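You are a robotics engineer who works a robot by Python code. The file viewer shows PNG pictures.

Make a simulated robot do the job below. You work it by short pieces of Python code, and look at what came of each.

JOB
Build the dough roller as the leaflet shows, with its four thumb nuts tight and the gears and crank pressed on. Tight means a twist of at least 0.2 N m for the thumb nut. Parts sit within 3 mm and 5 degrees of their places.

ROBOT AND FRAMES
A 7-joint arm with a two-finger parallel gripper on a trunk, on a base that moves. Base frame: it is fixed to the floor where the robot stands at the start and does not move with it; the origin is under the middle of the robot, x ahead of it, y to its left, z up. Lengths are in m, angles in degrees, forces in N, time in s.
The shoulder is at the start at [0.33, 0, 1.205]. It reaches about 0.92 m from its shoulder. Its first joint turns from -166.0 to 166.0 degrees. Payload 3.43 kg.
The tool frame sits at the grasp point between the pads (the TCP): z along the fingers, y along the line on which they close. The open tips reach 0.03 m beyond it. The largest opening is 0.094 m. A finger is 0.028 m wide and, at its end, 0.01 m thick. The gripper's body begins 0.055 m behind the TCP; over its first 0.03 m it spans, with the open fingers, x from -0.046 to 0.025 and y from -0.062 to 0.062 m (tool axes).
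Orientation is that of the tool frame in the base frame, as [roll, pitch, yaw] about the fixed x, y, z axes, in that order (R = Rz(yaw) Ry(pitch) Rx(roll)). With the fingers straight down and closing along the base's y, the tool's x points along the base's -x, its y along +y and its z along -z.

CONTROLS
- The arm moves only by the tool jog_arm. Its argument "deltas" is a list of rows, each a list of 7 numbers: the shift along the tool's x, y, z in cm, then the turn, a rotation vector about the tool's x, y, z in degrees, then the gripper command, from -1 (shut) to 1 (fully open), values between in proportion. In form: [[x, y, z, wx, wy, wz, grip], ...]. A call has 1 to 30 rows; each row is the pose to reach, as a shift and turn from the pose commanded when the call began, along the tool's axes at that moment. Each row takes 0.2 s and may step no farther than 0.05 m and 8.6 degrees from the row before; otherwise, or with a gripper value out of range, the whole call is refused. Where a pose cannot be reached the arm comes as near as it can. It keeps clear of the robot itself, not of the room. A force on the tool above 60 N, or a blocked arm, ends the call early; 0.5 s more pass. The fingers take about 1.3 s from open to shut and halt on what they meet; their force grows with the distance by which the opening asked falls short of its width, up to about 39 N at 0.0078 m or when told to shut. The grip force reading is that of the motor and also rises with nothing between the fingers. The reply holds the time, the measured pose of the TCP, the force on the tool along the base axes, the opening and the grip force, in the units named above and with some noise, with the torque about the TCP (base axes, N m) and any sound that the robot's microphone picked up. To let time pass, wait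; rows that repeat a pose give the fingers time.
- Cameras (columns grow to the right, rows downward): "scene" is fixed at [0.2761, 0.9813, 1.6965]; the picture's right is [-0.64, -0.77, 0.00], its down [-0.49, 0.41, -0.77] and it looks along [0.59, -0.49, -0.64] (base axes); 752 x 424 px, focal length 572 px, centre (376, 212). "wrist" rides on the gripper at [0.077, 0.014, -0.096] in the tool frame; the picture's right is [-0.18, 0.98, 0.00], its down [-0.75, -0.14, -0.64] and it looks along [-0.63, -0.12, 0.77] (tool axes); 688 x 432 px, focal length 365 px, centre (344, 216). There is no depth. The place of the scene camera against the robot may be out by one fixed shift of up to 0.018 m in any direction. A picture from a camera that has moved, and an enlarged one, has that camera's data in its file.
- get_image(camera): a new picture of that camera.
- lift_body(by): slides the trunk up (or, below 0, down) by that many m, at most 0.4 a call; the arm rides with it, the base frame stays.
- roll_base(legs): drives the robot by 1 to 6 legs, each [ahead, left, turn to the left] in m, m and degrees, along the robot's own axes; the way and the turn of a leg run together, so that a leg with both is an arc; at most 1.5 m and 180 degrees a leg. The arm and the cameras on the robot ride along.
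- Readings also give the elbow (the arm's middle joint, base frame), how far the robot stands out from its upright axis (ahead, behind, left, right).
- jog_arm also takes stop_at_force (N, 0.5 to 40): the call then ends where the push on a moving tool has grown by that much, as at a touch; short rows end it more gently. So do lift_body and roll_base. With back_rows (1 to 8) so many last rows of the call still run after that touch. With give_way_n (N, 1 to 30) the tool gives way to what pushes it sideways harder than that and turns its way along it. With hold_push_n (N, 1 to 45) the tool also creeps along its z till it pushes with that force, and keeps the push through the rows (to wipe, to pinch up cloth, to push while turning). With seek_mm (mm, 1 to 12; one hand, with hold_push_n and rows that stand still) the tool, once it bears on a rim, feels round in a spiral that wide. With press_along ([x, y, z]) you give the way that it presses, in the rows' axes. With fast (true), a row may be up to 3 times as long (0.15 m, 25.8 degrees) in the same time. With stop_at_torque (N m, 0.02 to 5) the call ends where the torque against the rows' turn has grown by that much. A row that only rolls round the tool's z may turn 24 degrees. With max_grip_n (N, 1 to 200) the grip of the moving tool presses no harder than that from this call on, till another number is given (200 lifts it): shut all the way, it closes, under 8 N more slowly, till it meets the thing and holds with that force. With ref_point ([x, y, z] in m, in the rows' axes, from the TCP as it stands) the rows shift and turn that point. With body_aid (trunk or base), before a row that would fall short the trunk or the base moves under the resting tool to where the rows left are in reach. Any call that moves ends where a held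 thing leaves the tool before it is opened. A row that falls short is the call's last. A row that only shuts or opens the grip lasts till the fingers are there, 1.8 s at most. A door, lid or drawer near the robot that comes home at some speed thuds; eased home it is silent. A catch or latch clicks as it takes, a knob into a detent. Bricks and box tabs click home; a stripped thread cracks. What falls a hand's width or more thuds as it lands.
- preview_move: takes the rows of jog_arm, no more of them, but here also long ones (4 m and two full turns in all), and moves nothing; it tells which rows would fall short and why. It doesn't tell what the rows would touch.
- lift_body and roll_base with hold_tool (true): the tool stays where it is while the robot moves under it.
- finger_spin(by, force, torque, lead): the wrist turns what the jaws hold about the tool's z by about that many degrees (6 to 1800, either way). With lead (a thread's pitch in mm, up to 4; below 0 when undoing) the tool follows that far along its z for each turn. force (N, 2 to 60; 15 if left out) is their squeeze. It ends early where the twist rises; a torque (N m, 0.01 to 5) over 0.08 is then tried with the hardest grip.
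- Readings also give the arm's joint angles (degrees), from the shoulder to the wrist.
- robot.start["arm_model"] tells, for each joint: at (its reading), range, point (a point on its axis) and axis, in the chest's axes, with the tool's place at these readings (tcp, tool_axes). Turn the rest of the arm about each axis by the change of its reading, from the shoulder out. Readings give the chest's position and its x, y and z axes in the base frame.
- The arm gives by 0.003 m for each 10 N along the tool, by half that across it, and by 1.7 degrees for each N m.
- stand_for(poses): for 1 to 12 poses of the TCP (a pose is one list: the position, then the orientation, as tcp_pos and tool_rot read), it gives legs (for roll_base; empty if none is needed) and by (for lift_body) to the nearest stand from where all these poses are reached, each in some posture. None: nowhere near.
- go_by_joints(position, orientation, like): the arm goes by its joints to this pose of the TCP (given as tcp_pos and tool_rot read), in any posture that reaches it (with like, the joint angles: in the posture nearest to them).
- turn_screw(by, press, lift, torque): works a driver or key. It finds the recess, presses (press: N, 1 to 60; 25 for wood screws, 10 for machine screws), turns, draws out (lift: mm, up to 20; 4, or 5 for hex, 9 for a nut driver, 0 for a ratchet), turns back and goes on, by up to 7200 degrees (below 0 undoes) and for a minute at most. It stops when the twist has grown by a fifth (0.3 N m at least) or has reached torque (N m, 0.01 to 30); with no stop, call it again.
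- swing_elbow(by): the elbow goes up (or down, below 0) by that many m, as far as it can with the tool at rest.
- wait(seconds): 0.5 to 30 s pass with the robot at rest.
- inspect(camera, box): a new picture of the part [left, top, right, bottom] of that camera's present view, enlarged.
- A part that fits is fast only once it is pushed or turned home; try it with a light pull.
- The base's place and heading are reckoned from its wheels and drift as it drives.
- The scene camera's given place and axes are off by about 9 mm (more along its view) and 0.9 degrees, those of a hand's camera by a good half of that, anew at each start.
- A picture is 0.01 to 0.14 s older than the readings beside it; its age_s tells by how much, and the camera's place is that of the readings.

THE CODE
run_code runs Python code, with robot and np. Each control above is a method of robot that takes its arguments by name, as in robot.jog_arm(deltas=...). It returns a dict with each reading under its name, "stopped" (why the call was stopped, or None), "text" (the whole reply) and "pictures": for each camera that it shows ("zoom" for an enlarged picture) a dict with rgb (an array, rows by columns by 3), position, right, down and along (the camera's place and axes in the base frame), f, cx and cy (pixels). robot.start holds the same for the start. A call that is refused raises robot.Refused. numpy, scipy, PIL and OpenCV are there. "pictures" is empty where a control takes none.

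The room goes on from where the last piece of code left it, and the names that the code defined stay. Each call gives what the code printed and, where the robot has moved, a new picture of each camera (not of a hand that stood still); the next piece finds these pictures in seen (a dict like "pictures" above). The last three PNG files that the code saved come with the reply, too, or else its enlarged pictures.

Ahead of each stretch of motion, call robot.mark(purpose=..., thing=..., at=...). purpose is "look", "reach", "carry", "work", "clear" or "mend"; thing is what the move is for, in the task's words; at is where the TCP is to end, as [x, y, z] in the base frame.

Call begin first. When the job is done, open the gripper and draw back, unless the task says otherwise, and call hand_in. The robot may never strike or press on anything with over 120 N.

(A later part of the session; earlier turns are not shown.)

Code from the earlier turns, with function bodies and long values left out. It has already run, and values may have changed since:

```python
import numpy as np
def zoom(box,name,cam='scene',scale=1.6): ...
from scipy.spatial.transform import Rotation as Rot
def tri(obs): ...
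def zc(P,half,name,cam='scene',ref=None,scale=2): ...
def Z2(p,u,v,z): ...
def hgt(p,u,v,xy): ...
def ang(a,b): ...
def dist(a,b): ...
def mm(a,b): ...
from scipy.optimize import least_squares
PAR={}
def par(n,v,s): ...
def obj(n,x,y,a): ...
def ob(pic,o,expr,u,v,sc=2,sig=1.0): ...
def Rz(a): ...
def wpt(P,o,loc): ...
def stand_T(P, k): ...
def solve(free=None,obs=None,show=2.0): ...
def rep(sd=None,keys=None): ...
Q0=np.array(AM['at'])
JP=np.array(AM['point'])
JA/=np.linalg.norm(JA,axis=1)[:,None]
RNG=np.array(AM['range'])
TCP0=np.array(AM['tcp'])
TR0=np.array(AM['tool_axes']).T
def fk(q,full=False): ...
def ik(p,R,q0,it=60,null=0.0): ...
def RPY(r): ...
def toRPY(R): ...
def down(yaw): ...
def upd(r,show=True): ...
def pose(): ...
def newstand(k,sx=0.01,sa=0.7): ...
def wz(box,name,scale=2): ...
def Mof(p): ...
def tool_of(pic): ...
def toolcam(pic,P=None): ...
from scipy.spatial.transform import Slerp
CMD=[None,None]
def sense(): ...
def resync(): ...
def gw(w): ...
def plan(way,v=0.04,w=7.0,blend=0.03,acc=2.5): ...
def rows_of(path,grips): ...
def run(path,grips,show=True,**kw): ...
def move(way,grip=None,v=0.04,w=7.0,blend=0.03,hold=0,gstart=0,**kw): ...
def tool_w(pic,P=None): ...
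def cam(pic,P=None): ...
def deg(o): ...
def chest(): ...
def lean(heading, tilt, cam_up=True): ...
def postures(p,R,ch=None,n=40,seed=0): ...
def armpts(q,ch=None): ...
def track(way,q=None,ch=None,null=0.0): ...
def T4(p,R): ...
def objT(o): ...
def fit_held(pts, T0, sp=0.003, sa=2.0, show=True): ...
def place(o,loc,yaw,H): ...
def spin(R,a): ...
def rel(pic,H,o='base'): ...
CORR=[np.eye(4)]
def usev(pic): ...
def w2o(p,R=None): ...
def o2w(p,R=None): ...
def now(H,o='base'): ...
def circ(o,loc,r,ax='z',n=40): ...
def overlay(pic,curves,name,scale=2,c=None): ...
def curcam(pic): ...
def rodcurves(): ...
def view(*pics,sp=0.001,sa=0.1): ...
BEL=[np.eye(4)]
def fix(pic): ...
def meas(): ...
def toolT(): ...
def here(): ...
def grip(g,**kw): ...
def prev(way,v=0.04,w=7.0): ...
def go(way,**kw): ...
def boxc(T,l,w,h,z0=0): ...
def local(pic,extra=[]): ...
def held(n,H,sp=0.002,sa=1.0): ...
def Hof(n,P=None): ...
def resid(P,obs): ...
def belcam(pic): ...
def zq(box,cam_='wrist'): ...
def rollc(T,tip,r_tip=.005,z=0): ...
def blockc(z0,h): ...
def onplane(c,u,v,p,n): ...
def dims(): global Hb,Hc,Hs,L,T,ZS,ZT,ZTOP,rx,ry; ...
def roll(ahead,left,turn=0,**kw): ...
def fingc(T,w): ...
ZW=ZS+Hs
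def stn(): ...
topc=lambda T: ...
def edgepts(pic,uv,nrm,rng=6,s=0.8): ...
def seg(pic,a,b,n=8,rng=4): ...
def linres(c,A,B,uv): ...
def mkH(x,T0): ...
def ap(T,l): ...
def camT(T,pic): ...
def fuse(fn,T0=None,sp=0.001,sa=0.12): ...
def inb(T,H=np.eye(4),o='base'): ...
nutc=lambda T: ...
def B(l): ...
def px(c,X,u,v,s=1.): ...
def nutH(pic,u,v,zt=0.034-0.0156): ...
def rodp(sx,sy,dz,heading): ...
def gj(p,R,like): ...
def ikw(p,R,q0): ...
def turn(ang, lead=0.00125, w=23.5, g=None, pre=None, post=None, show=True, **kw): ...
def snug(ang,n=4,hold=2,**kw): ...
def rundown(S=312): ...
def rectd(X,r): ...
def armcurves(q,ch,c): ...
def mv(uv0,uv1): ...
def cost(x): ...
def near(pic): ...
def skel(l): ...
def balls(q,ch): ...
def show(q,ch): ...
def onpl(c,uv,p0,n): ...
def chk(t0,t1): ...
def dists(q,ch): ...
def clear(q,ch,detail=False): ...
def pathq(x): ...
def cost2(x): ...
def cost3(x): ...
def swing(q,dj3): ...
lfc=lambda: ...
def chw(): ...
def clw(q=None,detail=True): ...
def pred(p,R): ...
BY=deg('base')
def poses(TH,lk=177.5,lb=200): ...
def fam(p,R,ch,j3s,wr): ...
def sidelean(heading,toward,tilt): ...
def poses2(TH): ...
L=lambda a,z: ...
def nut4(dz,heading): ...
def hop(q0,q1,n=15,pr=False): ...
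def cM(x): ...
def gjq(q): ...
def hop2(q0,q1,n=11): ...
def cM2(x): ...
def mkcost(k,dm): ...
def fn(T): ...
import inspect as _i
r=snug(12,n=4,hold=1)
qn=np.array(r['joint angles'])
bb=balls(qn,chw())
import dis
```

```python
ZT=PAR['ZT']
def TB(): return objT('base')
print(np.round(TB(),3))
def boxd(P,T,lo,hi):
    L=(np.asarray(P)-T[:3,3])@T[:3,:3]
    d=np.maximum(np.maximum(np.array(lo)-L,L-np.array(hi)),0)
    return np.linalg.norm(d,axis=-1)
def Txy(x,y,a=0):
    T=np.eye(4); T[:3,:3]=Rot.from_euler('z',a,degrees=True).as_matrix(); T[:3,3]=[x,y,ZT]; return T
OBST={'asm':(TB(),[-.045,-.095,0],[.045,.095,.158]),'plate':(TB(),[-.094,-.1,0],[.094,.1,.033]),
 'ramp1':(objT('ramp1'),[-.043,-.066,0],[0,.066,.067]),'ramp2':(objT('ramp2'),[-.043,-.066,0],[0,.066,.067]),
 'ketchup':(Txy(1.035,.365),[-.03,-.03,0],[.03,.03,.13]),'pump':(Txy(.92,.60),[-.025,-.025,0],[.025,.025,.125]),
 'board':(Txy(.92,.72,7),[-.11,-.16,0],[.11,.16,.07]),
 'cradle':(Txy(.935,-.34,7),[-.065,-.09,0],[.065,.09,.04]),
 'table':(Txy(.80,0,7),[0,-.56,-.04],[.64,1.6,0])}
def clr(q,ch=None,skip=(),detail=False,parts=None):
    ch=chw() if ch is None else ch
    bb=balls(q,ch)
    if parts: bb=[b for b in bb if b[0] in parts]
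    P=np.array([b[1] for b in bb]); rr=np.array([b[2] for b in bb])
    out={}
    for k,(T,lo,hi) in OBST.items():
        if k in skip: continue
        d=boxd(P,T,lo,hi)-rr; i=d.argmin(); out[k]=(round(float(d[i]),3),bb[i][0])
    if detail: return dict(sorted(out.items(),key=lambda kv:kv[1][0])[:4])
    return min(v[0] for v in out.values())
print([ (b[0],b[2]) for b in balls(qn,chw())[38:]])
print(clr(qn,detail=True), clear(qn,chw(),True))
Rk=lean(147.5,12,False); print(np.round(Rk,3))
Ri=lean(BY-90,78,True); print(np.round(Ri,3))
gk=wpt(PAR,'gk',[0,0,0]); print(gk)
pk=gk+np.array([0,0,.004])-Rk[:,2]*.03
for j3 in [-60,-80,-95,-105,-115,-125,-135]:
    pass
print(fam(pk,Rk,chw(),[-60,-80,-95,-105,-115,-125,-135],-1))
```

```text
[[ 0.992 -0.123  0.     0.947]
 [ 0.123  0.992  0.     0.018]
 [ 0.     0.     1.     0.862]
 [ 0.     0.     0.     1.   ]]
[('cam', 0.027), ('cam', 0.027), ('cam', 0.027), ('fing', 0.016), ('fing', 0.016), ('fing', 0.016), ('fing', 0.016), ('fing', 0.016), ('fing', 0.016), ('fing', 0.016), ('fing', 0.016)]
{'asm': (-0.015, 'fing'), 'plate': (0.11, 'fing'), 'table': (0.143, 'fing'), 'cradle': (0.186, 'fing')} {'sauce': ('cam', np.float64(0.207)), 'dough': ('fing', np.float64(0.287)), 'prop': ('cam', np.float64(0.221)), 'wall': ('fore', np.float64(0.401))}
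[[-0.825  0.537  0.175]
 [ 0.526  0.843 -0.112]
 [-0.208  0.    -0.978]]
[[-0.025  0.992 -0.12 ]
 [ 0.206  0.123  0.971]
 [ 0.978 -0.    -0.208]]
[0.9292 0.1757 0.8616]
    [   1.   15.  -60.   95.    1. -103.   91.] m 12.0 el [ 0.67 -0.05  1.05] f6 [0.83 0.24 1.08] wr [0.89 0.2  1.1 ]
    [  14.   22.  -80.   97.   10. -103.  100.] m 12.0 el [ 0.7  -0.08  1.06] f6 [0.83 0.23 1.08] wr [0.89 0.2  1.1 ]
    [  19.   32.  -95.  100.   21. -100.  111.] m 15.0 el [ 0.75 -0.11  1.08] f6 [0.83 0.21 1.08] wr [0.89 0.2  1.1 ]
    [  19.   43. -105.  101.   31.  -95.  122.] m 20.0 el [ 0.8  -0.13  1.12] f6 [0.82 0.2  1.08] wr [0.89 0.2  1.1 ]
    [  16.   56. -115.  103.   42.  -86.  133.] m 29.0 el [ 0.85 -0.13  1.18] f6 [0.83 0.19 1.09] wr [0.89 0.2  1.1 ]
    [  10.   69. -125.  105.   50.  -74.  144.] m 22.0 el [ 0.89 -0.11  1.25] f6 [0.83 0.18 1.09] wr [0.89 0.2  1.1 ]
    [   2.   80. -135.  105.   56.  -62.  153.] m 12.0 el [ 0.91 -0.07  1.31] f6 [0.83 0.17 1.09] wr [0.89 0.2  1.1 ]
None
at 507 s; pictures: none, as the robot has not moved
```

```python
def fkw(q,ch=None):
    ch=chw() if ch is None else ch
    a=armpts(q,ch); return a['tcp']
def ikj3(p,R,j3,q0,ch=None):
    ch=chw() if ch is None else ch
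    # chest frame is nearly world aligned
    def res(x):
        q=np.insert(x,2,j3); pp,RR=fk(q)
        return np.r_[(pp+ch-p)*100,Rot.from_matrix(RR@R.T).as_rotvec()*20]
    s=least_squares(res,np.delete(np.array(q0,float),2))
    return np.insert(s.x,2,j3),s.cost
def hop3(q0,q1,n=21,ch=None,skip=()):
    ch=chw() if ch is None else ch
    Qs=[q0+(q1-q0)*t for t in np.linspace(0,1,n)]
    P=np.array([fk(q)[0]+ch for q in Qs]); a,b=P[0],P[-1]
    d=b-a; t=np.clip((P-a)@d/max(d@d,1e-9),0,1); dev=np.linalg.norm(P-a-t[:,None]*d,axis=1).max()
    c=[clr(q,ch,skip) for q in Qs]; i=int(np.argmin(c))
    return dict(dev=round(dev,3),sink=round(min(a[2],b[2])-P[:,2].min(),3),top=round(P[:,2].max(),3),clr=min(c),at=i,what=list(clr(Qs[i],ch,skip,True).items())[0],lf=round(min(clear(q,ch) for q in Qs),3),len=round(np.linalg.norm(np.diff(P,axis=0),axis=1).sum(),2))
pn_,Rn_=here()
# lifted start
for name,S_ in [('up',[(pn_+[0,0,.08],Rn_)]),('up+turn',[(pn_+[0,0,.06],Rn_),(np.array([.90,0.06,1.12]),lean(100,10,False))]),('up+over',[(pn_+[0,0,.06],Rn_),(np.array([.90,0.1,1.11]),lean(110,10,False)),(np.array([.89,.20,1.04]),Rk)])]:
    qs_=track(S_,qn,chw())
    print(name,np.round(qs_,0) if qs_ is not None else None)
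    for hz in [.10,.14]:
      ph_=pk-Rk[:,2]*hz
      for j3,seed in [(-30,[-25,15,0,95,0,-103,85]),(-60,[1,15,-60,95,1,-103,91]),(-80,[14,22,-80,97,10,-103,100]),(-100,[19,40,-100,100,28,-97,118]),(-115,[16,56,-115,103,42,-86,133])]:
        qe,c_=ikj3(ph_,Rk,j3,seed)
        print('  ',hz,np.round(qe),round(c_,4),hop3(np.array(qs_),qe))
```

```text
-120.   96.] 0.0 {'dev': np.float64(0.421), 'sink': np.float64(0.0), 'top': np.float64(1.464), 'clr': 0.023, 'at': 19, 'what': ('asm', (0.023, 'fing')), 'lf': np.float64(0.162), 'len': np.float64(1.28)}
   0.1 [  11.   29.  -80.  112.   19. -118.  108.] 0.0 {'dev': np.float64(0.503), 'sink': np.float64(0.0), 'top': np.float64(1.564), 'clr': 0.035, 'at': 19, 'what': ('asm', (0.035, 'fing')), 'lf': np.float64(0.168), 'len': np.float64(1.49)}
   0.1 [  17.   50. -100.  116.   40. -107.  129.] 0.0 {'dev': np.float64(0.635), 'sink': np.float64(0.0), 'top': np.float64(1.732), 'clr': 0.038, 'at': 20, 'what': ('ramp1', (0.038, 'fing')), 'lf': np.float64(0.196), 'len': np.float64(1.85)}
   0.1 [  12.   73. -115.  118.   56.  -87.  146.] 0.0 {'dev': np.float64(0.774), 'sink': np.float64(0.0), 'top': np.float64(1.884), 'clr': 0.038, 'at': 20, 'what': ('ramp1', (0.038, 'fing')), 'lf': np.float64(0.216), 'len': np.float64(2.25)}
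   0.14 [ -27.   18.  -30.  111.   -4. -126.   86.] 0.0 {'dev': np.float64(0.315), 'sink': np.float64(0.0), 'top': np.float64(1.36), 'clr': 0.048, 'at': 19, 'what': ('asm', (0.048, 'fing')), 'lf': np.float64(0.178), 'len': np.float64(0.99)}
   0.14 [  -3.   23.  -60.  114.   10. -126.   99.] 0.0 {'dev': np.float64(0.422), 'sink': np.float64(0.0), 'top': np.float64(1.477), 'clr': 0.048, 'at': 20, 'what': ('asm', (0.048, 'fing')), 'lf': np.float64(0.192), 'len': np.float64(1.25)}
   0.14 [  10.   34.  -80.  117.   26. -123.  114.] 0.0 {'dev': np.float64(0.515), 'sink': np.float64(0.0), 'top': np.float64(1.589), 'clr': 0.048, 'at': 20, 'what': ('asm', (0.048, 'fing')), 'lf': np.float64(0.202), 'len': np.float64(1.49)}
   0.14 [  15.   58. -100.  121.   49. -107.  137.] 0.0 {'dev': np.float64(0.672), 'sink': np.float64(0.0), 'top': np.float64(1.777), 'clr': 0.048, 'at': 20, 'what': ('asm', (0.048, 'fing')), 'lf': np.float64(0.23), 'len': np.float64(1.9)}
   0.14 [  10.   82. -115.  122.   63.  -84.  151.] 0.0 {'dev': np.float64(0.811), 'sink': np.float64(0.0), 'top': np.float64(1.92), 'clr': 0.048, 'at': 20, 'what': ('asm', (0.048, 'fing')), 'lf': np.float64(0.241), 'len': np.float64(2.31)}
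  short at 0 0.124 [-53.  94. 119. 111. -83. -62. 172.]
  short at 1 0.095 [-50.  99. 123. 111. -86. -56. 172.]
  short at 2 0.059 [-49. 101. 125. 111. -88. -54. 172.]
  short at 3 0.024 [-49. 102. 125. 112. -89. -54. 172.]
[ -74.  112.  125.  115. -110.  -45.   57.] {'sh': array([ 0.55, -0.08,  1.4 ]), 'el': array([0.68, 0.25, 1.52]), 'f0': array([0.77, 0.24, 1.45]), 'f6': array([0.92, 0.15, 1.31]), 'wr': array([0.89, 0.1 , 1.32]), 'tcp': array([0.9 , 0.06, 1.12])}
up+turn [ -74.  112.  125.  115. -110.  -45.   57.]
   0.1 [ -26.   15.  -30.  107.   -5. -119.   85.] 0.0 {'dev': np.float64(0.355), 'sink': np.float64(0.0), 'top': np.float64(1.366), 'clr': 0.031, 'at': 19, 'what': ('asm', (0.031, 'fing')), 'lf': np.float64(0.17), 'len': np.float64(1.0)}
   0.1 [  -2.   20.  -60.  109.    6. -120.   96.] 0.0 {'dev': np.float64(0.459), 'sink': np.float64(0.0), 'top': np.float64(1.483), 'clr': 0.031, 'at': 19, 'what': ('asm', (0.031, 'fing')), 'lf': np.float64(0.17), 'len': np.float64(1.26)}
   0.1 [  11.   29.  -80.  112.   19. -118.  108.] 0.0 {'dev': np.float64(0.538), 'sink': np.float64(0.0), 'top': np.float64(1.585), 'clr': 0.038, 'at': 20, 'what': ('ramp1', (0.038, 'fing')), 'lf': np.float64(0.175), 'len': np.float64(1.49)}
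   0.1 [  17.   50. -100.  116.   40. -107.  129.] 0.0 {'dev': np.float64(0.658), 'sink': np.float64(0.0), 'top': np.float64(1.754), 'clr': 0.038, 'at': 20, 'what': ('ramp1', (0.038, 'fing')), 'lf': np.float64(0.2), 'len': np.float64(1.87)}
   0.1 [  12.   73. -115.  118.   56.  -87.  146.] 0.0 {'dev': np.float64(0.783), 'sink': np.float64(0.0), 'top': np.float64(1.902), 'clr': 0.038, 'at': 20, 'what': ('ramp1', (0.038, 'fing')), 'lf': np.float64(0.216), 'len': np.float64(2.29)}
   0.14 [ -27.   18.  -30.  111.   -4. -126.   86.] 0.0 {'dev': np.float64(0.348), 'sink': np.float64(0.0), 'top': np.float64(1.372), 'clr': 0.048, 'at': 20, 'what': ('asm', (0.048, 'fing')), 'lf': np.float64(0.198), 'len': np.float64(0.97)}
   0.14 [  -3.   23.  -60.  114.   10. -126.   99.] 0.0 {'dev': np.float64(0.458), 'sink': np.float64(0.0), 'top': np.float64(1.494), 'clr': 0.048, 'at': 20, 'what': ('asm', (0.048, 'fing')), 'lf': np.float64(0.201), 'len': np.float64(1.24)}
   0.14 [  10.   34.  -80.  117.   26. -123.  114.] 0.0 {'dev': np.float64(0.547), 'sink': np.float64(0.0), 'top': np.float64(1.608), 'clr': 0.048, 'at': 20, 'what': ('asm', (0.048, 'fing')), 'lf': np.float64(0.21), 'len': np.float64(1.49)}
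   0.14 [  15.   58. -100.  121.   49. -107.  137.] 0.0 {'dev': np.float64(0.69), 'sink': np.float64(0.0), 'top': np.float64(1.796), 'clr': 0.048, 'at': 20, 'what': ('asm', (0.048, 'fing')), 'lf': np.float64(0.232), 'len': np.float64(1.93)}
   0.14 [  10.   82. -115.  122.   63.  -84.  151.] 0.0 {'dev': np.float64(0.817), 'sink': np.float64(0.0), 'top': np.float64(1.935), 'clr': 0.048, 'at': 20, 'what': ('asm', (0.048, 'fing')), 'lf': np.float64(0.23), 'len': np.float64(2.36)}
  short at 0 0.124 [-53.  94. 119. 111. -83. -62. 172.]
  short at 1 0.094 [-50.  99. 123. 111. -86. -56. 172.]
  short at 2 0.057 [-49. 101. 124. 111. -88. -54. 172.]
  short at 3 0.021 [-49. 102. 124. 112. -89. -54. 172.]
[ -83.  105.  136.  101. -109.  -33.   32.] {'sh': array([ 0.55, -0.08,  1.4 ]), 'el': array([0.62, 0.28, 1.47]), 'f0': array([0.7 , 0.31, 1.4 ]), 'f6': array([0.85, 0.29, 1.23]), 'wr': array([0.85, 0.22, 1.24]), 'tcp': array([0.89, 0.2 , 1.04])}
up+over [ -83.  105.  136.  101. -109.  -33.   32.]
   0.1 [ -26.   15.  -30.  107.   -5. -119.   85.] 0.0 {'dev': np.float64(0.439), 'sink': np.float64(0.0), 'top': np.float64(1.309), 'clr': 0.007, 'at': 1, 'what': ('asm', (0.007, 'fing')), 'lf': np.float64(0.139), 'len': np.float64(1.01)}
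   0.1 [  -2.   20.  -60.  109.    6. -120.   96.] 0.0 {'dev': np.float64(0.548), 'sink': np.float64(0.0), 'top': np.float64(1.428), 'clr': 0.012, 'at': 1, 'what': ('asm', (0.012, 'fing')), 'lf': np.float64(0.142), 'len': np.float64(1.28)}
   0.1 [  11.   29.  -80.  112.   19. -118.  108.] 0.0 {'dev': np.float64(0.628), 'sink': np.float64(0.0), 'top': np.float64(1.535), 'clr': 0.019, 'at': 1, 'what': ('asm', (0.019, 'fing')), 'lf': np.float64(0.142), 'len': np.float64(1.51)}
   0.1 [  17.   50. -100.  116.   40. -107.  129.] 0.0 {'dev': np.float64(0.744), 'sink': np.float64(0.0), 'top': np.float64(1.717), 'clr': 0.029, 'at': 1, 'what': ('asm', (0.029, 'fing')), 'lf': np.float64(0.146), 'len': np.float64(1.91)}
   0.1 [  12.   73. -115.  118.   56.  -87.  146.] 0.0 {'dev': np.float64(0.861), 'sink': np.float64(0.0), 'top': np.float64(1.885), 'clr': 0.038, 'at': 20, 'what': ('ramp1', (0.038, 'fing')), 'lf': np.float64(0.157), 'len': np.float64(2.36)}
   0.14 [ -27.   18.  -30.  111.   -4. -126.   86.] 0.0 {'dev': np.float64(0.43), 'sink': np.float64(0.0), 'top': np.float64(1.319), 'clr': 0.008, 'at': 1, 'what': ('asm', (0.008, 'fing')), 'lf': np.float64(0.145), 'len': np.float64(0.99)}
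   0.14 [  -3.   23.  -60.  114.   10. -126.   99.] 0.0 {'dev': np.float64(0.546), 'sink': np.float64(0.0), 'top': np.float64(1.441), 'clr': 0.013, 'at': 1, 'what': ('asm', (0.013, 'fing')), 'lf': np.float64(0.146), 'len': np.float64(1.26)}
   0.14 [  10.   34.  -80.  117.   26. -123.  114.] 0.0 {'dev': np.float64(0.636), 'sink': np.float64(0.0), 'top': np.float64(1.561), 'clr': 0.019, 'at': 1, 'what': ('asm', (0.019, 'fing')), 'lf': np.float64(0.145), 'len': np.float64(1.52)}
   0.14 [  15.   58. -100.  121.   49. -107.  137.] 0.0 {'dev': np.float64(0.773), 'sink': np.float64(0.0), 'top': np.float64(1.765), 'clr': 0.03, 'at': 1, 'what': ('asm', (0.03, 'fing')), 'lf': np.float64(0.149), 'len': np.float64(1.98)}
   0.14 [  10.   82. -115.  122.   63.  -84.  151.] 0.0 {'dev': np.float64(0.899), 'sink': np.float64(0.0), 'top': np.float64(1.925), 'clr': 0.041, 'at': 1, 'what': ('asm', (0.041, 'fing')), 'lf': np.float64(0.162), 'len': np.float64(2.45)}
at 507 s; pictures: none, as the robot has not moved
```

```python
print('CMD',CMD); print('pose',pose()); print('here',here()); print('meas',np.round(meas(),4)); print('BEL',np.round(BEL[0],4)); print('CORR',np.round(CORR[0],4))
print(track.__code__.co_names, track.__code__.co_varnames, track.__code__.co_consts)
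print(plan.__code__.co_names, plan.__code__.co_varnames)
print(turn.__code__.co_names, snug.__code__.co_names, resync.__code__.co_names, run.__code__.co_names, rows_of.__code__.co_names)
dis.dis(go)
```

```text
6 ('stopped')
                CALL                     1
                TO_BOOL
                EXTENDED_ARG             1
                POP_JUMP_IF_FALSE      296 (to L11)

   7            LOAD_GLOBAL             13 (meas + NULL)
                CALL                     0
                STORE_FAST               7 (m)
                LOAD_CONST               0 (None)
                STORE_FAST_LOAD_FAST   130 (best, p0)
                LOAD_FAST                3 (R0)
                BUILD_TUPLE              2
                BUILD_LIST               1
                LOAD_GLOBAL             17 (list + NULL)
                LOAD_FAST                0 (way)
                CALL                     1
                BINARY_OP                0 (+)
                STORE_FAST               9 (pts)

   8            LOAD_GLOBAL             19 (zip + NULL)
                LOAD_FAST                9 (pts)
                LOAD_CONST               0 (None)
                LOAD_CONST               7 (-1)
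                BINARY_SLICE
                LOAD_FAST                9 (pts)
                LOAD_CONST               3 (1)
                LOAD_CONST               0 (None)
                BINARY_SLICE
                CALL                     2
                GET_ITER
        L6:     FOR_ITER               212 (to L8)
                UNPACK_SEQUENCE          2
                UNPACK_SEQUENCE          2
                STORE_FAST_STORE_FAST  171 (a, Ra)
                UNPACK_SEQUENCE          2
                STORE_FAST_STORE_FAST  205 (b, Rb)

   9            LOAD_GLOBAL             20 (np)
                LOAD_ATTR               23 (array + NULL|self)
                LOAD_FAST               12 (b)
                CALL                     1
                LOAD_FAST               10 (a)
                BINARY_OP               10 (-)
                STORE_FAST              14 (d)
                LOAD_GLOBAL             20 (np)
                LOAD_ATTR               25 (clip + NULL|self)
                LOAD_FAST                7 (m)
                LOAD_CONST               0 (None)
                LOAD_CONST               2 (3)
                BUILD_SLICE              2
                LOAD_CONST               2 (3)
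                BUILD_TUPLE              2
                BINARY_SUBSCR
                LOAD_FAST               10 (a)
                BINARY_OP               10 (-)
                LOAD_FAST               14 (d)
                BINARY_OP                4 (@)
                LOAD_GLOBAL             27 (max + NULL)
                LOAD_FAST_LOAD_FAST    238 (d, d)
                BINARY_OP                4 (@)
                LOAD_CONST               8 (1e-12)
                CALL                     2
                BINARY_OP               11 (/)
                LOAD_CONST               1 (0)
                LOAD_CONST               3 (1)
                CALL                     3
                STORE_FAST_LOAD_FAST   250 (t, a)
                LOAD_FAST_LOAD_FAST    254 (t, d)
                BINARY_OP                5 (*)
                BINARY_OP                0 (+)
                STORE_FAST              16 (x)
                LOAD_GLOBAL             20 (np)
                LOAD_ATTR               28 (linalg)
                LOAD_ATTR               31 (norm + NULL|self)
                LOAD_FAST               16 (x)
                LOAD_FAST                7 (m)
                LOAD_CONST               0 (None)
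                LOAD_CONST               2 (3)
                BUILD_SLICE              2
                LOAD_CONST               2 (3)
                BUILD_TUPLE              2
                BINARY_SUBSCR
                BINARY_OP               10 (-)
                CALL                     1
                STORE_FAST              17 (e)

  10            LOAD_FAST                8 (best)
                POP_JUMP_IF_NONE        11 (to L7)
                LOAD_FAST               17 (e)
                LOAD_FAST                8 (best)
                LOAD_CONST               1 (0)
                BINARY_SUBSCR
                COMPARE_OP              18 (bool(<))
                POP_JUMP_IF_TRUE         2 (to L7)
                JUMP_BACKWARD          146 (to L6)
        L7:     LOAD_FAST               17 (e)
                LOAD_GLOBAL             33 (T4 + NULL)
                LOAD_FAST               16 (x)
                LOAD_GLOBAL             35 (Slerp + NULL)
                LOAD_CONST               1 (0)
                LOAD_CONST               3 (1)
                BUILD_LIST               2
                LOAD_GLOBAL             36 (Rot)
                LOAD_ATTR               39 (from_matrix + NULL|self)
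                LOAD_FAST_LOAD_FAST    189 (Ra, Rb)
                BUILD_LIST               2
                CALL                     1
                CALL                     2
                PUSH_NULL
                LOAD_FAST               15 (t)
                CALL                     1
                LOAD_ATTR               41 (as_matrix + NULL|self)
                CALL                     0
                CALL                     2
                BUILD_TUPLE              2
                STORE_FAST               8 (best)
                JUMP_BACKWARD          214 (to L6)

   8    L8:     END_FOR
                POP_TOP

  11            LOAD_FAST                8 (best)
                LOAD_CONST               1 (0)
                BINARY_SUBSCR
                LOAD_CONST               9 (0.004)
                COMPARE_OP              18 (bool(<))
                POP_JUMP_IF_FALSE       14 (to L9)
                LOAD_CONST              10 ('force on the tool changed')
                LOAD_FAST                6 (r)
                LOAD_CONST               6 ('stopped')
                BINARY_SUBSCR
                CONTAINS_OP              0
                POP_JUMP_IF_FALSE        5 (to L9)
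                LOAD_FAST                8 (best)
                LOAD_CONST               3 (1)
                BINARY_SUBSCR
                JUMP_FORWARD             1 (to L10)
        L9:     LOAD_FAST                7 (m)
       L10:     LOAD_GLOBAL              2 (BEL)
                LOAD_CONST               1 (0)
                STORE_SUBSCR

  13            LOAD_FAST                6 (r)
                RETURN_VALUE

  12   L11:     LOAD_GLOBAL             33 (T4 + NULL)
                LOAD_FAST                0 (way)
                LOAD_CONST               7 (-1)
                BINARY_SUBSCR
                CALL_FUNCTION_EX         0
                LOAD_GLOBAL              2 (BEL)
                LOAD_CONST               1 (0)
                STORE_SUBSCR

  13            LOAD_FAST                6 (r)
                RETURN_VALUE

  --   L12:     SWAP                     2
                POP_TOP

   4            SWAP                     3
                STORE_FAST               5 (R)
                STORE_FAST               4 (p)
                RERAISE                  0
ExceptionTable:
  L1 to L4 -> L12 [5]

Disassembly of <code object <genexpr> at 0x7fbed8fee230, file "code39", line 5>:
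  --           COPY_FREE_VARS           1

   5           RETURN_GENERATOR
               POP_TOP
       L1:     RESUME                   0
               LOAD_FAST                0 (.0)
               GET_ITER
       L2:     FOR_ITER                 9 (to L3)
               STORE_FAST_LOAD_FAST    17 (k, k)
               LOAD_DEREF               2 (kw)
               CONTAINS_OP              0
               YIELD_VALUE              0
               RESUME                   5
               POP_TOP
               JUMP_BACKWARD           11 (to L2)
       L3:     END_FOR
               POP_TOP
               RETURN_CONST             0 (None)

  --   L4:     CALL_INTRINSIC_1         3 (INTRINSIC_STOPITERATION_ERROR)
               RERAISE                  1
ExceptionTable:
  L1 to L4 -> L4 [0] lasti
at 507 s; pictures: none, as the robot has not moved
```

```python
np.set_printoptions(precision=4,suppress=True,linewidth=160)
print('CMD',CMD); print('pose',pose()); print('here',here()); print('meas',np.round(meas(),4)); print('BEL',np.round(BEL[0],4)); print('CORR',np.round(CORR[0],4))
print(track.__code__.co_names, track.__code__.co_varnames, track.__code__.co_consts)
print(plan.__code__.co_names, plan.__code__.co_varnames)
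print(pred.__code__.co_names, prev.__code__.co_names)
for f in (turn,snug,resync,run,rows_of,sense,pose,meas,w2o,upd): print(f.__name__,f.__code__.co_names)
```

```text
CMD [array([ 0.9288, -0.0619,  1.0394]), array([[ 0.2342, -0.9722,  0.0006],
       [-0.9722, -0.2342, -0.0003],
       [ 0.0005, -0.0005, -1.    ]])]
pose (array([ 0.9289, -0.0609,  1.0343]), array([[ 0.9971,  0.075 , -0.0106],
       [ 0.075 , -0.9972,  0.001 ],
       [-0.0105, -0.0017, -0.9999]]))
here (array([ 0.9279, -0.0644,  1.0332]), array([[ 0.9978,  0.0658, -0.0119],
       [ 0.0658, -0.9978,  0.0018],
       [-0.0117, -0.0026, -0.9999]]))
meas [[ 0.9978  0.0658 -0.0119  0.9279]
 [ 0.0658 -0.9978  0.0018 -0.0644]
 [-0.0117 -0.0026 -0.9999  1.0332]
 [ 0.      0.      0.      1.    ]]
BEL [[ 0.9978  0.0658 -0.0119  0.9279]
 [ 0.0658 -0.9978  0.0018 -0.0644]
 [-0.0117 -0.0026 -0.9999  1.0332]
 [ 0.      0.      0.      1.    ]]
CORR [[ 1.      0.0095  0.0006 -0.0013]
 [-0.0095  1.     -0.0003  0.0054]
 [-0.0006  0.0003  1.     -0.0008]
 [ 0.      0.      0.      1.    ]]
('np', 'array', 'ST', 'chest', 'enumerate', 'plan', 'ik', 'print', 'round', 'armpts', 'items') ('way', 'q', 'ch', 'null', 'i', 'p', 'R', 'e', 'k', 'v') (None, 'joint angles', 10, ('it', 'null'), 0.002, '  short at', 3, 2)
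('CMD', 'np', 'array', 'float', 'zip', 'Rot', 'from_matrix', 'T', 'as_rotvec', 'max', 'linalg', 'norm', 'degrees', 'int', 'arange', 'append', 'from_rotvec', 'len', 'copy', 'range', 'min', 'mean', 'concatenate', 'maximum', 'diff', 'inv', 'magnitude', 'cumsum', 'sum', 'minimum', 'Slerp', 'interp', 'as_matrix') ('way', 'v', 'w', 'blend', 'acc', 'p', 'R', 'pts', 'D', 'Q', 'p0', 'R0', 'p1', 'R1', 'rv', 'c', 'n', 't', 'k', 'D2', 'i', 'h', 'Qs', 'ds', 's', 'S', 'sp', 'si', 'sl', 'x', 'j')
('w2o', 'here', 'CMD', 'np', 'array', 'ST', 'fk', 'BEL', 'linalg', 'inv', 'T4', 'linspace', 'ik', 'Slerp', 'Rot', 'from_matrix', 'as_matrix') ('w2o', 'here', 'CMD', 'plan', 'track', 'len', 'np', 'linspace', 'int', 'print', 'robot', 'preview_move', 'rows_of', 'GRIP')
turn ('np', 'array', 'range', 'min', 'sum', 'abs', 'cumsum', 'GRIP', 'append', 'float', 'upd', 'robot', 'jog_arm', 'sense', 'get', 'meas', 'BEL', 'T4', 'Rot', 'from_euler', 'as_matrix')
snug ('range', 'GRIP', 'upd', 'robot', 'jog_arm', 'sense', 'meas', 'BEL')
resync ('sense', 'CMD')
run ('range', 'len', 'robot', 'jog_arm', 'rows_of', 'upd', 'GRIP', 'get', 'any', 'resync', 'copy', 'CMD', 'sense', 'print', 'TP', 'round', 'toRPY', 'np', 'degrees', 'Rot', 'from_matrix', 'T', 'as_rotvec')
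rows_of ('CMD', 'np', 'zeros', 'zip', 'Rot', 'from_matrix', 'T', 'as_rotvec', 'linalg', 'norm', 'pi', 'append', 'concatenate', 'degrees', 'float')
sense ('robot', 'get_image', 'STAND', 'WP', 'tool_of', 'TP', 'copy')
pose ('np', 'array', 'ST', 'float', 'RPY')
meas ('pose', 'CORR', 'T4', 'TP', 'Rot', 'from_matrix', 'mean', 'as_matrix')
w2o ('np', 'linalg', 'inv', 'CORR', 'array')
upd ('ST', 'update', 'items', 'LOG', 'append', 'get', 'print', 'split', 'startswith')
at 507 s; pictures: none, as the robot has not moved
```

```python
def jac(q):
    p,R,P,A=fk(q,True)
    return p,R,np.r_[np.cross(A,p-P).T,A.T]
def trk(way,q,ch=None,step=.01,sa=3,nul=0.0):
    ch=chw() if ch is None else ch
    q=np.array(q,float); p0,R0=fk(q); p0=p0+ch; out=[q.copy()]; short=0
    for p1,R1 in way:
        p1=np.array(p1,float); rv=Rot.from_matrix(R1@R0.T).as_rotvec()
        n=int(max(np.linalg.norm(p1-p0)/step,np.degrees(np.linalg.norm(rv))/sa))+1
        for t in np.arange(1,n+1)/n:
            pt=p0+(p1-p0)*t-ch; Rt_=Rot.from_rotvec(rv*t).as_matrix()@R0
            for it in range(4):
                p,R,J=jac(q); e=np.r_[pt-p,Rot.from_matrix(Rt_@R.T).as_rotvec()]
                dq=J.T@np.linalg.solve(J@J.T+1e-5*np.eye(6),e)
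                q=q+np.degrees(dq)
            out.append(q.copy())
        p0,R0=p1,R1
    return np.array(out)
def rpt(Qs,ch=None,skip=(),parts=None):
    mg=np.minimum(Qs-RNG[:,0],RNG[:,1]-Qs); i,j=np.unravel_index(mg.argmin(),mg.shape)
    ch=chw() if ch is None else ch
    arm=('upper','elbow','fore','wrist','j7')
    c=[clr(q,ch,skip,parts=arm) for q in Qs[::2]]; k=int(np.argmin(c))*2
    c2=[clr(q,ch,skip,parts=('rail','box','cam')) for q in Qs[::2]]; k2=int(np.argmin(c2))*2
    a=armpts(Qs[-1],ch)
    return f"end {np.round(Qs[-1]).astype(int).tolist()} el {np.round(a['el'],2)} margin {mg.min():.0f}(J{j+1}@{i}/{len(Qs)}) arm {list(clr(Qs[k],ch,skip,True,arm).items())[0]}@{k} hand {list(clr(Qs[k2],ch,skip,True,('rail','box','cam')).items())[0]}@{k2} lf {min(clear(q,ch) for q in Qs[::3]):.2f}"
Yb=TB()[:3,1]; Xb=TB()[:3,0]
# gear bottom-centre in tool frame is about 0.034 along the gear's axis from the TCP
def ins(zax,ygear,R=Ri,off=None):
    off=Rk.T@(gk-pk) if off is None else off
    return (B([0,ygear,zax])-R@off,R)
print(Rk.T@(gk-pk), ins(ZW,-.0925))
def sl(Ra,Rb,t): return Slerp([0,1],Rot.from_matrix([Ra,Rb]))(t).as_matrix()
print('turn',np.degrees(Rot.from_matrix(Ri@Rk.T).as_rotvec()))
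for j3,seed in [(-80,[14,22,-80,97,10,-103,100]),(-95,[19,40,-100,100,28,-97,118]),(-105,[19,40,-100,100,28,-97,118]),(-115,[16,56,-115,103,42,-86,133]),(-125,[10,69,-125,105,50,-74,144])]:
    q0_,_=ikj3(pk,Rk,j3,seed)
    print(j3,np.round(q0_),clr(q0_,detail=True,parts=('fore','wrist','elbow')))
    over=[(pk-Rk[:,2]*.07,Rk),(B([-.01,.14,.21]),sl(Rk,Ri,.25)),(B([0,-.02,.23]),sl(Rk,Ri,.65)),(B([0,-.16,.19]),sl(Rk,Ri,.95)),ins(ZW,-.135),ins(ZW,-.0925)]
    front=[(pk-Rk[:,2]*.05,Rk),(B([-.10,.14,.12]),sl(Rk,Ri,.25)),(B([-.14,-.02,.14]),sl(Rk,Ri,.65)),(B([-.09,-.16,.13]),sl(Rk,Ri,.95)),ins(ZW,-.135),ins(ZW,-.0925)]
    print('   over ',rpt(trk(over,q0_)))
    print('   front',rpt(trk(front,q0_)))
```

```text
[0.0008 0.     0.0339] (array([ 0.9629, -0.1074,  0.9787]), array([[-0.0255,  0.9925, -0.1199],
       [ 0.2063,  0.1226,  0.9708],
       [ 0.9781, -0.    , -0.2079]]))
turn [ 78.1468  49.3454 -39.395 ]
-80 [  14.   22.  -80.   97.   10. -103.  100.] {'asm': (0.075, 'fore'), 'plate': (0.118, 'elbow'), 'ramp1': (0.123, 'wrist'), 'table': (0.126, 'elbow')}
   over  end [41, 18, -19, 84, 88, -120, 96] el [ 0.67 -0.17  1.06] margin -11(J6@51/65) arm ('asm', (0.04, 'j7'))@0 hand ('ramp1', (0.012, 'rail'))@0 lf 0.14
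   front end [57, 22, -42, 84, 95, -113, 96] el [ 0.66 -0.2   1.06] margin -23(J6@34/64) arm ('asm', (0.04, 'j7'))@0 hand ('asm', (0.009, 'box'))@12 lf 0.14
-95 [  19.   32.  -95.  100.   21. -100.  111.] {'asm': (0.064, 'fore'), 'plate': (0.12, 'elbow'), 'ramp1': (0.124, 'wrist'), 'table': (0.141, 'elbow')}
   over  end [53, 21, -36, 84, 94, -115, 96] el [ 0.66 -0.19  1.06] margin -5(J6@51/65) arm ('asm', (0.04, 'j7'))@0 hand ('ramp1', (0.012, 'rail'))@0 lf 0.14
   front end [72, 35, -74, 83, 111, -97, 91] el [ 0.65 -0.28  1.1 ] margin 3(J6@16/64) arm ('asm', (0.04, 'j7'))@0 hand ('asm', (0.009, 'box'))@12 lf 0.14
-105 [  19.   43. -105.  101.   31.  -95.  122.] {'asm': (0.05, 'elbow'), 'ramp1': (0.125, 'wrist'), 'plate': (0.139, 'elbow'), 'ramp2': (0.156, 'fore')}
   over  end [66, 26, -57, 83, 101, -107, 95] el [ 0.66 -0.23  1.07] margin 5(J6@51/65) arm ('asm', (0.04, 'j7'))@0 hand ('ramp1', (0.012, 'rail'))@0 lf 0.14
   front end [73, 42, -84, 82, 120, -89, 88] el [ 0.66 -0.31  1.13] margin 9(J4@26/64) arm ('asm', (0.04, 'j7'))@0 hand ('asm', (0.009, 'box'))@12 lf 0.14
-115 [  16.   56. -115.  103.   42.  -86.  133.] {'asm': (0.062, 'fore'), 'ramp1': (0.125, 'wrist'), 'ketchup': (0.158, 'wrist'), 'ramp2': (0.164, 'wrist')}
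   over  end [73, 38, -79, 82, 115, -93, 90] el [ 0.66 -0.29  1.11] margin 18(J6@59/65) arm ('asm', (0.04, 'j7'))@0 hand ('ramp1', (0.012, 'rail'))@0 lf 0.14
   front end [72, 52, -96, 80, 132, -81, 81] el [ 0.68 -0.34  1.17] margin 9(J4@26/64) arm ('asm', (0.04, 'j7'))@0 hand ('asm', (0.009, 'box'))@12 lf 0.14
-125 [  10.   69. -125.  105.   50.  -74.  144.] {'asm': (0.068, 'fore'), 'ramp1': (0.125, 'wrist'), 'ketchup': (0.158, 'wrist'), 'ramp2': (0.166, 'wrist')}
   over  end [72, 50, -94, 81, 129, -82, 83] el [ 0.67 -0.34  1.16] margin 19(J4@24/65) arm ('asm', (0.04, 'j7'))@0 hand ('ramp1', (0.012, 'rail'))@0 lf 0.14
   front end [68, 59, -104, 78, 143, -76, 74] el [ 0.7  -0.36  1.2 ] margin 9(J4@26/64) arm ('asm', (0.04, 'j7'))@0 hand ('asm', (0.009, 'box'))@12 lf 0.14
at 507 s; pictures: none, as the robot has not moved
```

```python
def swingsim(q,by,ch=None,mg=2):
    ch=chw() if ch is None else ch
    q=np.array(q,float); p0,R0=fk(q); z0=fk(q,True)[2][3][2]; out=[q.copy()]
    for it in range(400):
        p,R,J=jac(q); n=np.linalg.svd(J)[2][-1]
        z=fk(q,True)[2][3][2]; dz=fk(q+n*.1,True)[2][3][2]-z
        if abs(z-z0)>=abs(by) or abs(dz)<4e-6: break
        q2=q+n*1.5*np.sign(dz*by)
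        for k in range(2):
            p,R,J=jac(q2); e=np.r_[p0-p,Rot.from_matrix(R0@R.T).as_rotvec()]
            q2=q2+np.degrees(J.T@np.linalg.solve(J@J.T+1e-6*np.eye(6),e))
        if (fk(q2,True)[2][3][2]-z)*by<=0: break
        if np.minimum(q2-RNG[:,0],RNG[:,1]-q2).min()<mg: print('   limit'); break
        q=q2; out.append(q.copy())
    return np.array(out)
def tilted(hx,toward,tilt):
    # tool x heading hx, fingers pointing toward 'toward' by tilt
    R=lean(hx,0,False); a=np.radians(toward)
    return Rot.from_rotvec(np.radians(tilt)*np.array([np.sin(a),-np.cos(a),0])).as_matrix()@R
print(np.round(tilted(4,0,20),2))
for H1,H2 in [(((1.05,-.04,1.10),tilted(20,5,28)),((.98,.17,1.06),tilted(130,20,25))),
              (((1.03,-.03,1.10),tilted(40,5,32)),((.96,.17,1.04),tilted(140,15,22))),
              (((1.07,.0,1.09),tilted(50,10,25)),((.93,.19,1.02),tilted(147,10,20)))]:
    Q1=trk([(pn_+[0,0,.055],Rn_),H1],qn); print('jog ',rpt(Q1))
    Q2=swingsim(Q1[-1],-.6); print('down',rpt(Q2))
    Q3=trk([H2],Q2[-1]); print('jog ',rpt(Q3))
    Q4=swingsim(Q3[-1],.2); print('up  ',rpt(Q4))
    Q5=trk([(pk-Rk[:,2]*.07,Rk),(pk,Rk)],Q4[-1]); print('pick',rpt(Q5))
    print('hop',hop3(Q2[-1],Q4[-1]))
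    print()
```

```text
[[ 0.94  0.07  0.34]
 [ 0.07 -1.    0.  ]
 [ 0.34  0.02 -0.94]]
jog  end [-59, 86, 101, 110, -57, -67, 100] el [0.78 0.22 1.37] margin 33(J4@6/20) arm ('asm', (0.087, 'j7'))@0 hand ('asm', (0.062, 'rail'))@0 lf 0.15
   limit
down end [-17, 19, 4, 119, -5, -110, 170] el [ 0.7  -0.04  1.06] margin 2(J7@115/116) arm ('asm', (0.083, 'elbow'))@94 hand ('asm', (0.107, 'box'))@0 lf 0.14
jog  end [-23, 16, -21, 116, -5, -108, 92] el [ 0.67 -0.01  1.05] margin 2(J7@0/38) arm ('asm', (0.083, 'elbow'))@0 hand ('asm', (0.066, 'rail'))@34 lf 0.13
up   end [-23, 16, -21, 116, -5, -108, 92] el [ 0.67 -0.01  1.05] margin 7(J6@0/1) arm ('asm', (0.107, 'j7'))@0 hand ('asm', (0.067, 'rail'))@0 lf 0.19
pick end [-25, 11, -27, 94, -7, -102, 83] el [ 0.64 -0.02  1.04] margin 1(J6@12/21) arm ('asm', (0.04, 'j7'))@20 hand ('ramp1', (0.012, 'rail'))@20 lf 0.17
hop {'dev': np.float64(0.015), 'sink': np.float64(0.0), 'top': np.float64(1.1), 'clr': 0.012, 'at': 16, 'what': ('asm', (0.012, 'fing')), 'lf': np.float64(0.125), 'len': np.float64(0.23)}

jog  end [-64, 82, 100, 117, -50, -70, 80] el [0.75 0.23 1.34] margin 30(J4@23/24) arm ('asm', (0.087, 'j7'))@0 hand ('asm', (0.062, 'rail'))@0 lf 0.16
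down end [-9, 14, -8, 125, -5, -107, 155] el [ 0.67 -0.05  1.05] margin 8(J6@126/127) arm ('asm', (0.101, 'elbow'))@76 hand ('asm', (0.103, 'rail'))@0 lf 0.15
jog  end [-17, 14, -30, 116, -5, -109, 85] el [ 0.66 -0.02  1.05] margin 6(J6@34/35) arm ('asm', (0.092, 'j7'))@30 hand ('asm', (0.052, 'rail'))@32 lf 0.15
up   end [25, 68, -111, 124, 38, -86, 146] el [ 0.87 -0.19  1.25] margin 6(J6@18/98) arm ('asm', (0.083, 'elbow'))@58 hand ('asm', (0.052, 'rail'))@0 lf 0.20
pick end [14, 61, -119, 104, 45, -82, 138] el [ 0.87 -0.12  1.2 ] margin 23(J4@0/19) arm ('asm', (0.04, 'j7'))@18 hand ('ramp1', (0.012, 'rail'))@18 lf 0.17
hop {'dev': np.float64(0.217), 'sink': np.float64(0.0), 'top': np.float64(1.239), 'clr': 0.021, 'at': 20, 'what': ('asm', (0.021, 'fing')), 'lf': np.float64(0.143), 'len': np.float64(0.57)}

jog  end [-60, 83, 99, 103, -60, -68, 81] el [0.77 0.22 1.35] margin 33(J4@6/25) arm ('asm', (0.087, 'j7'))@0 hand ('asm', (0.062, 'rail'))@0 lf 0.10
down end [-7, 22, -11, 113, 0, -110, 149] el [ 0.72 -0.05  1.07] margin 5(J6@123/124) arm ('asm', (0.07, 'elbow'))@116 hand ('asm', (0.1, 'rail'))@0 lf 0.10
jog  end [-15, 13, -38, 114, -6, -110, 84] el [ 0.65 -0.03  1.04] margin 5(J6@13/34) arm ('asm', (0.07, 'elbow'))@0 hand ('asm', (0.044, 'rail'))@28 lf 0.10
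up   end [20, 68, -114, 123, 39, -87, 144] el [ 0.88 -0.16  1.25] margin 5(J6@22/95) arm ('asm', (0.082, 'elbow'))@62 hand ('asm', (0.048, 'rail'))@0 lf 0.21
pick end [14, 61, -119, 104, 45, -82, 138] el [ 0.87 -0.12  1.2 ] margin 24(J4@0/15) arm ('asm', (0.04, 'j7'))@14 hand ('ramp1', (0.012, 'rail'))@14 lf 0.17
hop {'dev': np.float64(0.214), 'sink': np.float64(0.0), 'top': np.float64(1.214), 'clr': 0.042, 'at': 20, 'what': ('asm', (0.042, 'fing')), 'lf': np.float64(0.102), 'len': np.float64(0.55)}
at 507 s; pictures: none, as the robot has not moved
```

```python
for H1,H2 in [(((1.06,-.04,1.09),tilted(45,5,33)),((.97,.19,1.04),tilted(140,10,22))),
              (((1.07,.02,1.085),tilted(60,15,32)),((.97,.20,1.03),tilted(140,10,22))),
              (((1.06,.10,1.06),tilted(70,20,28)),((.96,.20,1.02),tilted(145,0,18))),
              (((1.06,.14,1.04),tilted(90,20,26)),((.93,.20,1.00),tilted(147,-20,15)))]:
    Q1=trk([(pn_+[0,0,.06],Rn_),H1],qn); print('jog ',rpt(Q1),hop3(Q1[-1],Q1[-1],2)['what'])
    Q2=swingsim(Q1[-1],-.6); print('down',rpt(Q2))
    for j3 in [-95,-105,-112]:
        qe,_=ikj3(np.array(H2[0]),H2[1],j3,[20,60,-105,120,38,-90,140])
        Q5=trk([(pk-Rk[:,2]*.07,Rk),(pk,Rk)],qe)
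        print('  E',np.round(qe),{k:(float(v) if k!='what' else v) for k,v in hop3(Q2[-1],qe).items()},'pick',np.round(Q5[-1]))
    print()
```

```text
jog  end [-60, 80, 99, 111, -48, -69, 76] el [0.77 0.22 1.33] margin 33(J4@6/25) arm ('asm', (0.087, 'j7'))@0 hand ('asm', (0.062, 'rail'))@0 lf 0.12 ('asm', (0.057, 'fing'))
down end [-6, 15, -9, 120, -3, -102, 148] el [ 0.69 -0.06  1.05] margin 13(J6@122/123) arm ('asm', (0.086, 'elbow'))@76 hand ('asm', (0.091, 'rail'))@0 lf 0.12
  E [  22.   48.  -95.  118.   27. -101.  127.] {'dev': 0.124, 'sink': 0.0, 'top': 1.157, 'clr': 0.039, 'at': 20.0, 'what': ('asm', (0.039, 'fing')), 'lf': 0.113, 'len': 0.39} pick [  19.   43. -105.  101.   31.  -95.  121.]
  E [  22.   62. -105.  119.   36.  -92.  140.] {'dev': 0.179, 'sink': 0.0, 'top': 1.203, 'clr': 0.039, 'at': 20.0, 'what': ('asm', (0.039, 'fing')), 'lf': 0.114, 'len': 0.51} pick [  16.   55. -114.  103.   41.  -86.  133.]
  E [  19.   73. -112.  120.   42.  -84.  149.] {'dev': 0.219, 'sink': 0.0, 'top': 1.239, 'clr': 0.039, 'at': 20.0, 'what': ('asm', (0.039, 'fing')), 'lf': 0.114, 'len': 0.61} pick [  12.   65. -121.  104.   47.  -79.  140.]

jog  end [-64, 80, 99, 107, -49, -69, 69] el [0.75 0.23 1.33] margin 33(J4@6/29) arm ('asm', (0.087, 'j7'))@0 hand ('asm', (0.062, 'rail'))@0 lf 0.10 ('asm', (0.063, 'fing'))
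down end [-10, 18, -10, 116, 0, -102, 141] el [ 0.7  -0.05  1.06] margin 13(J6@113/122) arm ('asm', (0.079, 'elbow'))@104 hand ('asm', (0.086, 'rail'))@0 lf 0.10
  E [  20.   47.  -95.  115.   26. -100.  128.] {'dev': 0.117, 'sink': 0.0, 'top': 1.144, 'clr': 0.049, 'at': 20.0, 'what': ('asm', (0.049, 'fing')), 'lf': 0.097, 'len': 0.34} pick [  19.   42. -104.  101.   30.  -95.  121.]
  E [  20.   61. -105.  117.   36.  -91.  140.] {'dev': 0.173, 'sink': 0.0, 'top': 1.188, 'clr': 0.049, 'at': 20.0, 'what': ('asm', (0.049, 'fing')), 'lf': 0.097, 'len': 0.46} pick [  16.   55. -114.  103.   41.  -87.  132.]
  E [  18.   71. -112.  118.   41.  -83.  149.] {'dev': 0.214, 'sink': 0.0, 'top': 1.221, 'clr': 0.049, 'at': 20.0, 'what': ('asm', (0.049, 'fing')), 'lf': 0.097, 'len': 0.56} pick [  12.   64. -121.  104.   47.  -79.  140.]

jog  end [-71, 79, 100, 100, -53, -65, 72] el [0.71 0.25 1.32] margin 33(J4@6/31) arm ('asm', (0.087, 'j7'))@0 hand ('asm', (0.062, 'rail'))@0 lf 0.11 ('asm', (0.048, 'fing'))
down end [-20, 19, -10, 110, -1, -101, 139] el [ 0.7  -0.02  1.06] margin 14(J6@119/120) arm ('asm', (0.074, 'elbow'))@118 hand ('asm', (0.064, 'rail'))@0 lf 0.11
  E [  18.   48.  -95.  114.   31. -102.  124.] {'dev': 0.122, 'sink': 0.0, 'top': 1.128, 'clr': 0.048, 'at': 0.0, 'what': ('asm', (0.048, 'fing')), 'lf': 0.112, 'len': 0.31} pick [  19.   42. -105.  101.   31.  -95.  121.]
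  E [  17.   62. -105.  115.   41.  -93.  136.] {'dev': 0.182, 'sink': 0.0, 'top': 1.172, 'clr': 0.048, 'at': 0.0, 'what': ('asm', (0.048, 'fing')), 'lf': 0.112, 'len': 0.43} pick [  16.   55. -114.  103.   41.  -87.  133.]
  E [  15.   72. -112.  116.   47.  -85.  144.] {'dev': 0.227, 'sink': 0.0, 'top': 1.205, 'clr': 0.048, 'at': 0.0, 'what': ('asm', (0.048, 'fing')), 'lf': 0.112, 'len': 0.54} pick [  12.   64. -121.  104.   47.  -79.  140.]

jog  end [-74, 75, 99, 94, -55, -64, 62] el [0.69 0.25 1.3 ] margin 33(J4@6/37) arm ('asm', (0.085, 'j7'))@36 hand ('asm', (0.044, 'rail'))@36 lf 0.11 ('asm', (0.043, 'fing'))
down end [-23, 21, -11, 104, -2, -99, 123] el [ 0.7  -0.01  1.07] margin 16(J6@115/116) arm ('asm', (0.069, 'elbow'))@112 hand ('asm', (0.044, 'rail'))@0 lf 0.11
  E [  15.   46.  -95.  113.   33. -108.  124.] {'dev': 0.114, 'sink': 0.0, 'top': 1.098, 'clr': 0.043, 'at': 0.0, 'what': ('asm', (0.043, 'fing')), 'lf': 0.108, 'len': 0.29} pick [  20.   41. -103.  101.   29.  -96.  120.]
  E [  15.   60. -105.  114.   44.  -99.  136.] {'dev': 0.178, 'sink': 0.0, 'top': 1.142, 'clr': 0.043, 'at': 0.0, 'what': ('asm', (0.043, 'fing')), 'lf': 0.108, 'len': 0.42} pick [  17.   54. -113.  103.   40.  -88.  131.]
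  E [  12.   70. -112.  115.   51.  -90.  143.] {'dev': 0.229, 'sink': 0.0, 'top': 1.175, 'clr': 0.043, 'at': 0.0, 'what': ('asm', (0.043, 'fing')), 'lf': 0.108, 'len': 0.53} pick [  13.   63. -120.  104.   46.  -80.  139.]
at 507 s; pictures: none, as the robot has not moved
```

```python
H1=(np.array([1.07,.02,1.085]),tilted(60,15,32))
robot.mark(purpose='clear',thing='thumb nut (front right)',at=H1[0].tolist())
r=grip(gw(0.05))
pn_,Rn_=here()
r=go([(pn_+[0,0,.065],Rn_),H1],v=.04,w=7)
print(clr(np.array(r['joint angles']),detail=True))
robot.mark(purpose='reach',thing='black gear',at=H1[0].tolist())
r=robot.swing_elbow(by=-0.35); upd(r); print(r['text'])
```

```text
t 507.9 p [0.9291, -0.0609, 1.0339] rot [-179.9, 0.6, 3.7] F [0.6, -0.6, -0.1] T [0.0, 0.02, 0.01] w 0.0504 gf 0.0 q [-57.9, 83.7, 111.1, 110.1, -76.8, -73.1, 120.7] elb [0.7784, 0.2119, 1.3429]
['mean force: [-0.23, 0.21, 0.45]', "joints allow a turn about the tool's z of: [10.0, -310.0]"]
  cam-tool [ 0.9281 -0.0616  1.0351] [-179.71    0.81    3.71] err mm [-1.1 -0.9  0.4] deg [ 0.15  0.18 -0.6 ]
t 511.0 p [1.0718, 0.0241, 1.0877] rot [156.2, -21.7, 64.9] F [0.5, 0.8, -0.8] T [-0.03, 0.04, -0.04] w 0.0504 gf 0.1 q [-66.2, 73.0, 92.8, 106.8, -45.9, -74.8, 75.7] elb [0.731, 0.2283, 1.2901]
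["joints allow a turn about the tool's z of: [40.0, -310.0]"]
  cam-tool [1.0718 0.0234 1.0874] [156.17 -21.67  64.82] err mm [ 1.4 -1.7  1. ] deg [-0.29  0.19 -0.43]
{'asm': (0.063, 'fing'), 'plate': (0.155, 'fing'), 'table': (0.187, 'fing'), 'ramp1': (0.22, 'fing')}
t 513.6 p [1.0713, 0.0242, 1.0874] rot [156.1, -21.7, 64.6] F [0.0, -0.2, 0.5] T [0.02, 0.01, 0.03] w 0.0504 gf 0.0 q [-39.0, 21.3, 23.9, 113.9, -8.2, -101.1, 130.0] elb [0.6924, 0.0131, 1.0677]
['out of reach, approached as far as the arm can: row 1']
time: 513.6
tcp_pos: [1.0713, 0.0242, 1.0874]
tool_rot: [156.1, -21.7, 64.6]
contact_force: [0.0, -0.2, 0.5]
torque: [0.02, 0.01, 0.03]
gripper_width: 0.0504
grasp_force: 0.0
joint angles: [-39.0, 21.3, 23.9, 113.9, -8.2, -101.1, 130.0]
elbow: [0.6924, 0.0131, 1.0677]
out of reach, approached as far as the arm can: row 1
trunk travel left (down, up): [-0.595, 0.015]
robot x, y, heading: [0.2237, -0.0741, -0.1]
stands out: [0.896, 0.45, 0.348, 0.345]
chest position: [0.5534, -0.0782, 1.4007]
chest axes: [[1.0, -0.0062, -0.0002], [0.0062, 1.0, -0.0001], [0.0002, 0.0001, 1.0]]
at 514 s; pictures: scene, wrist
```

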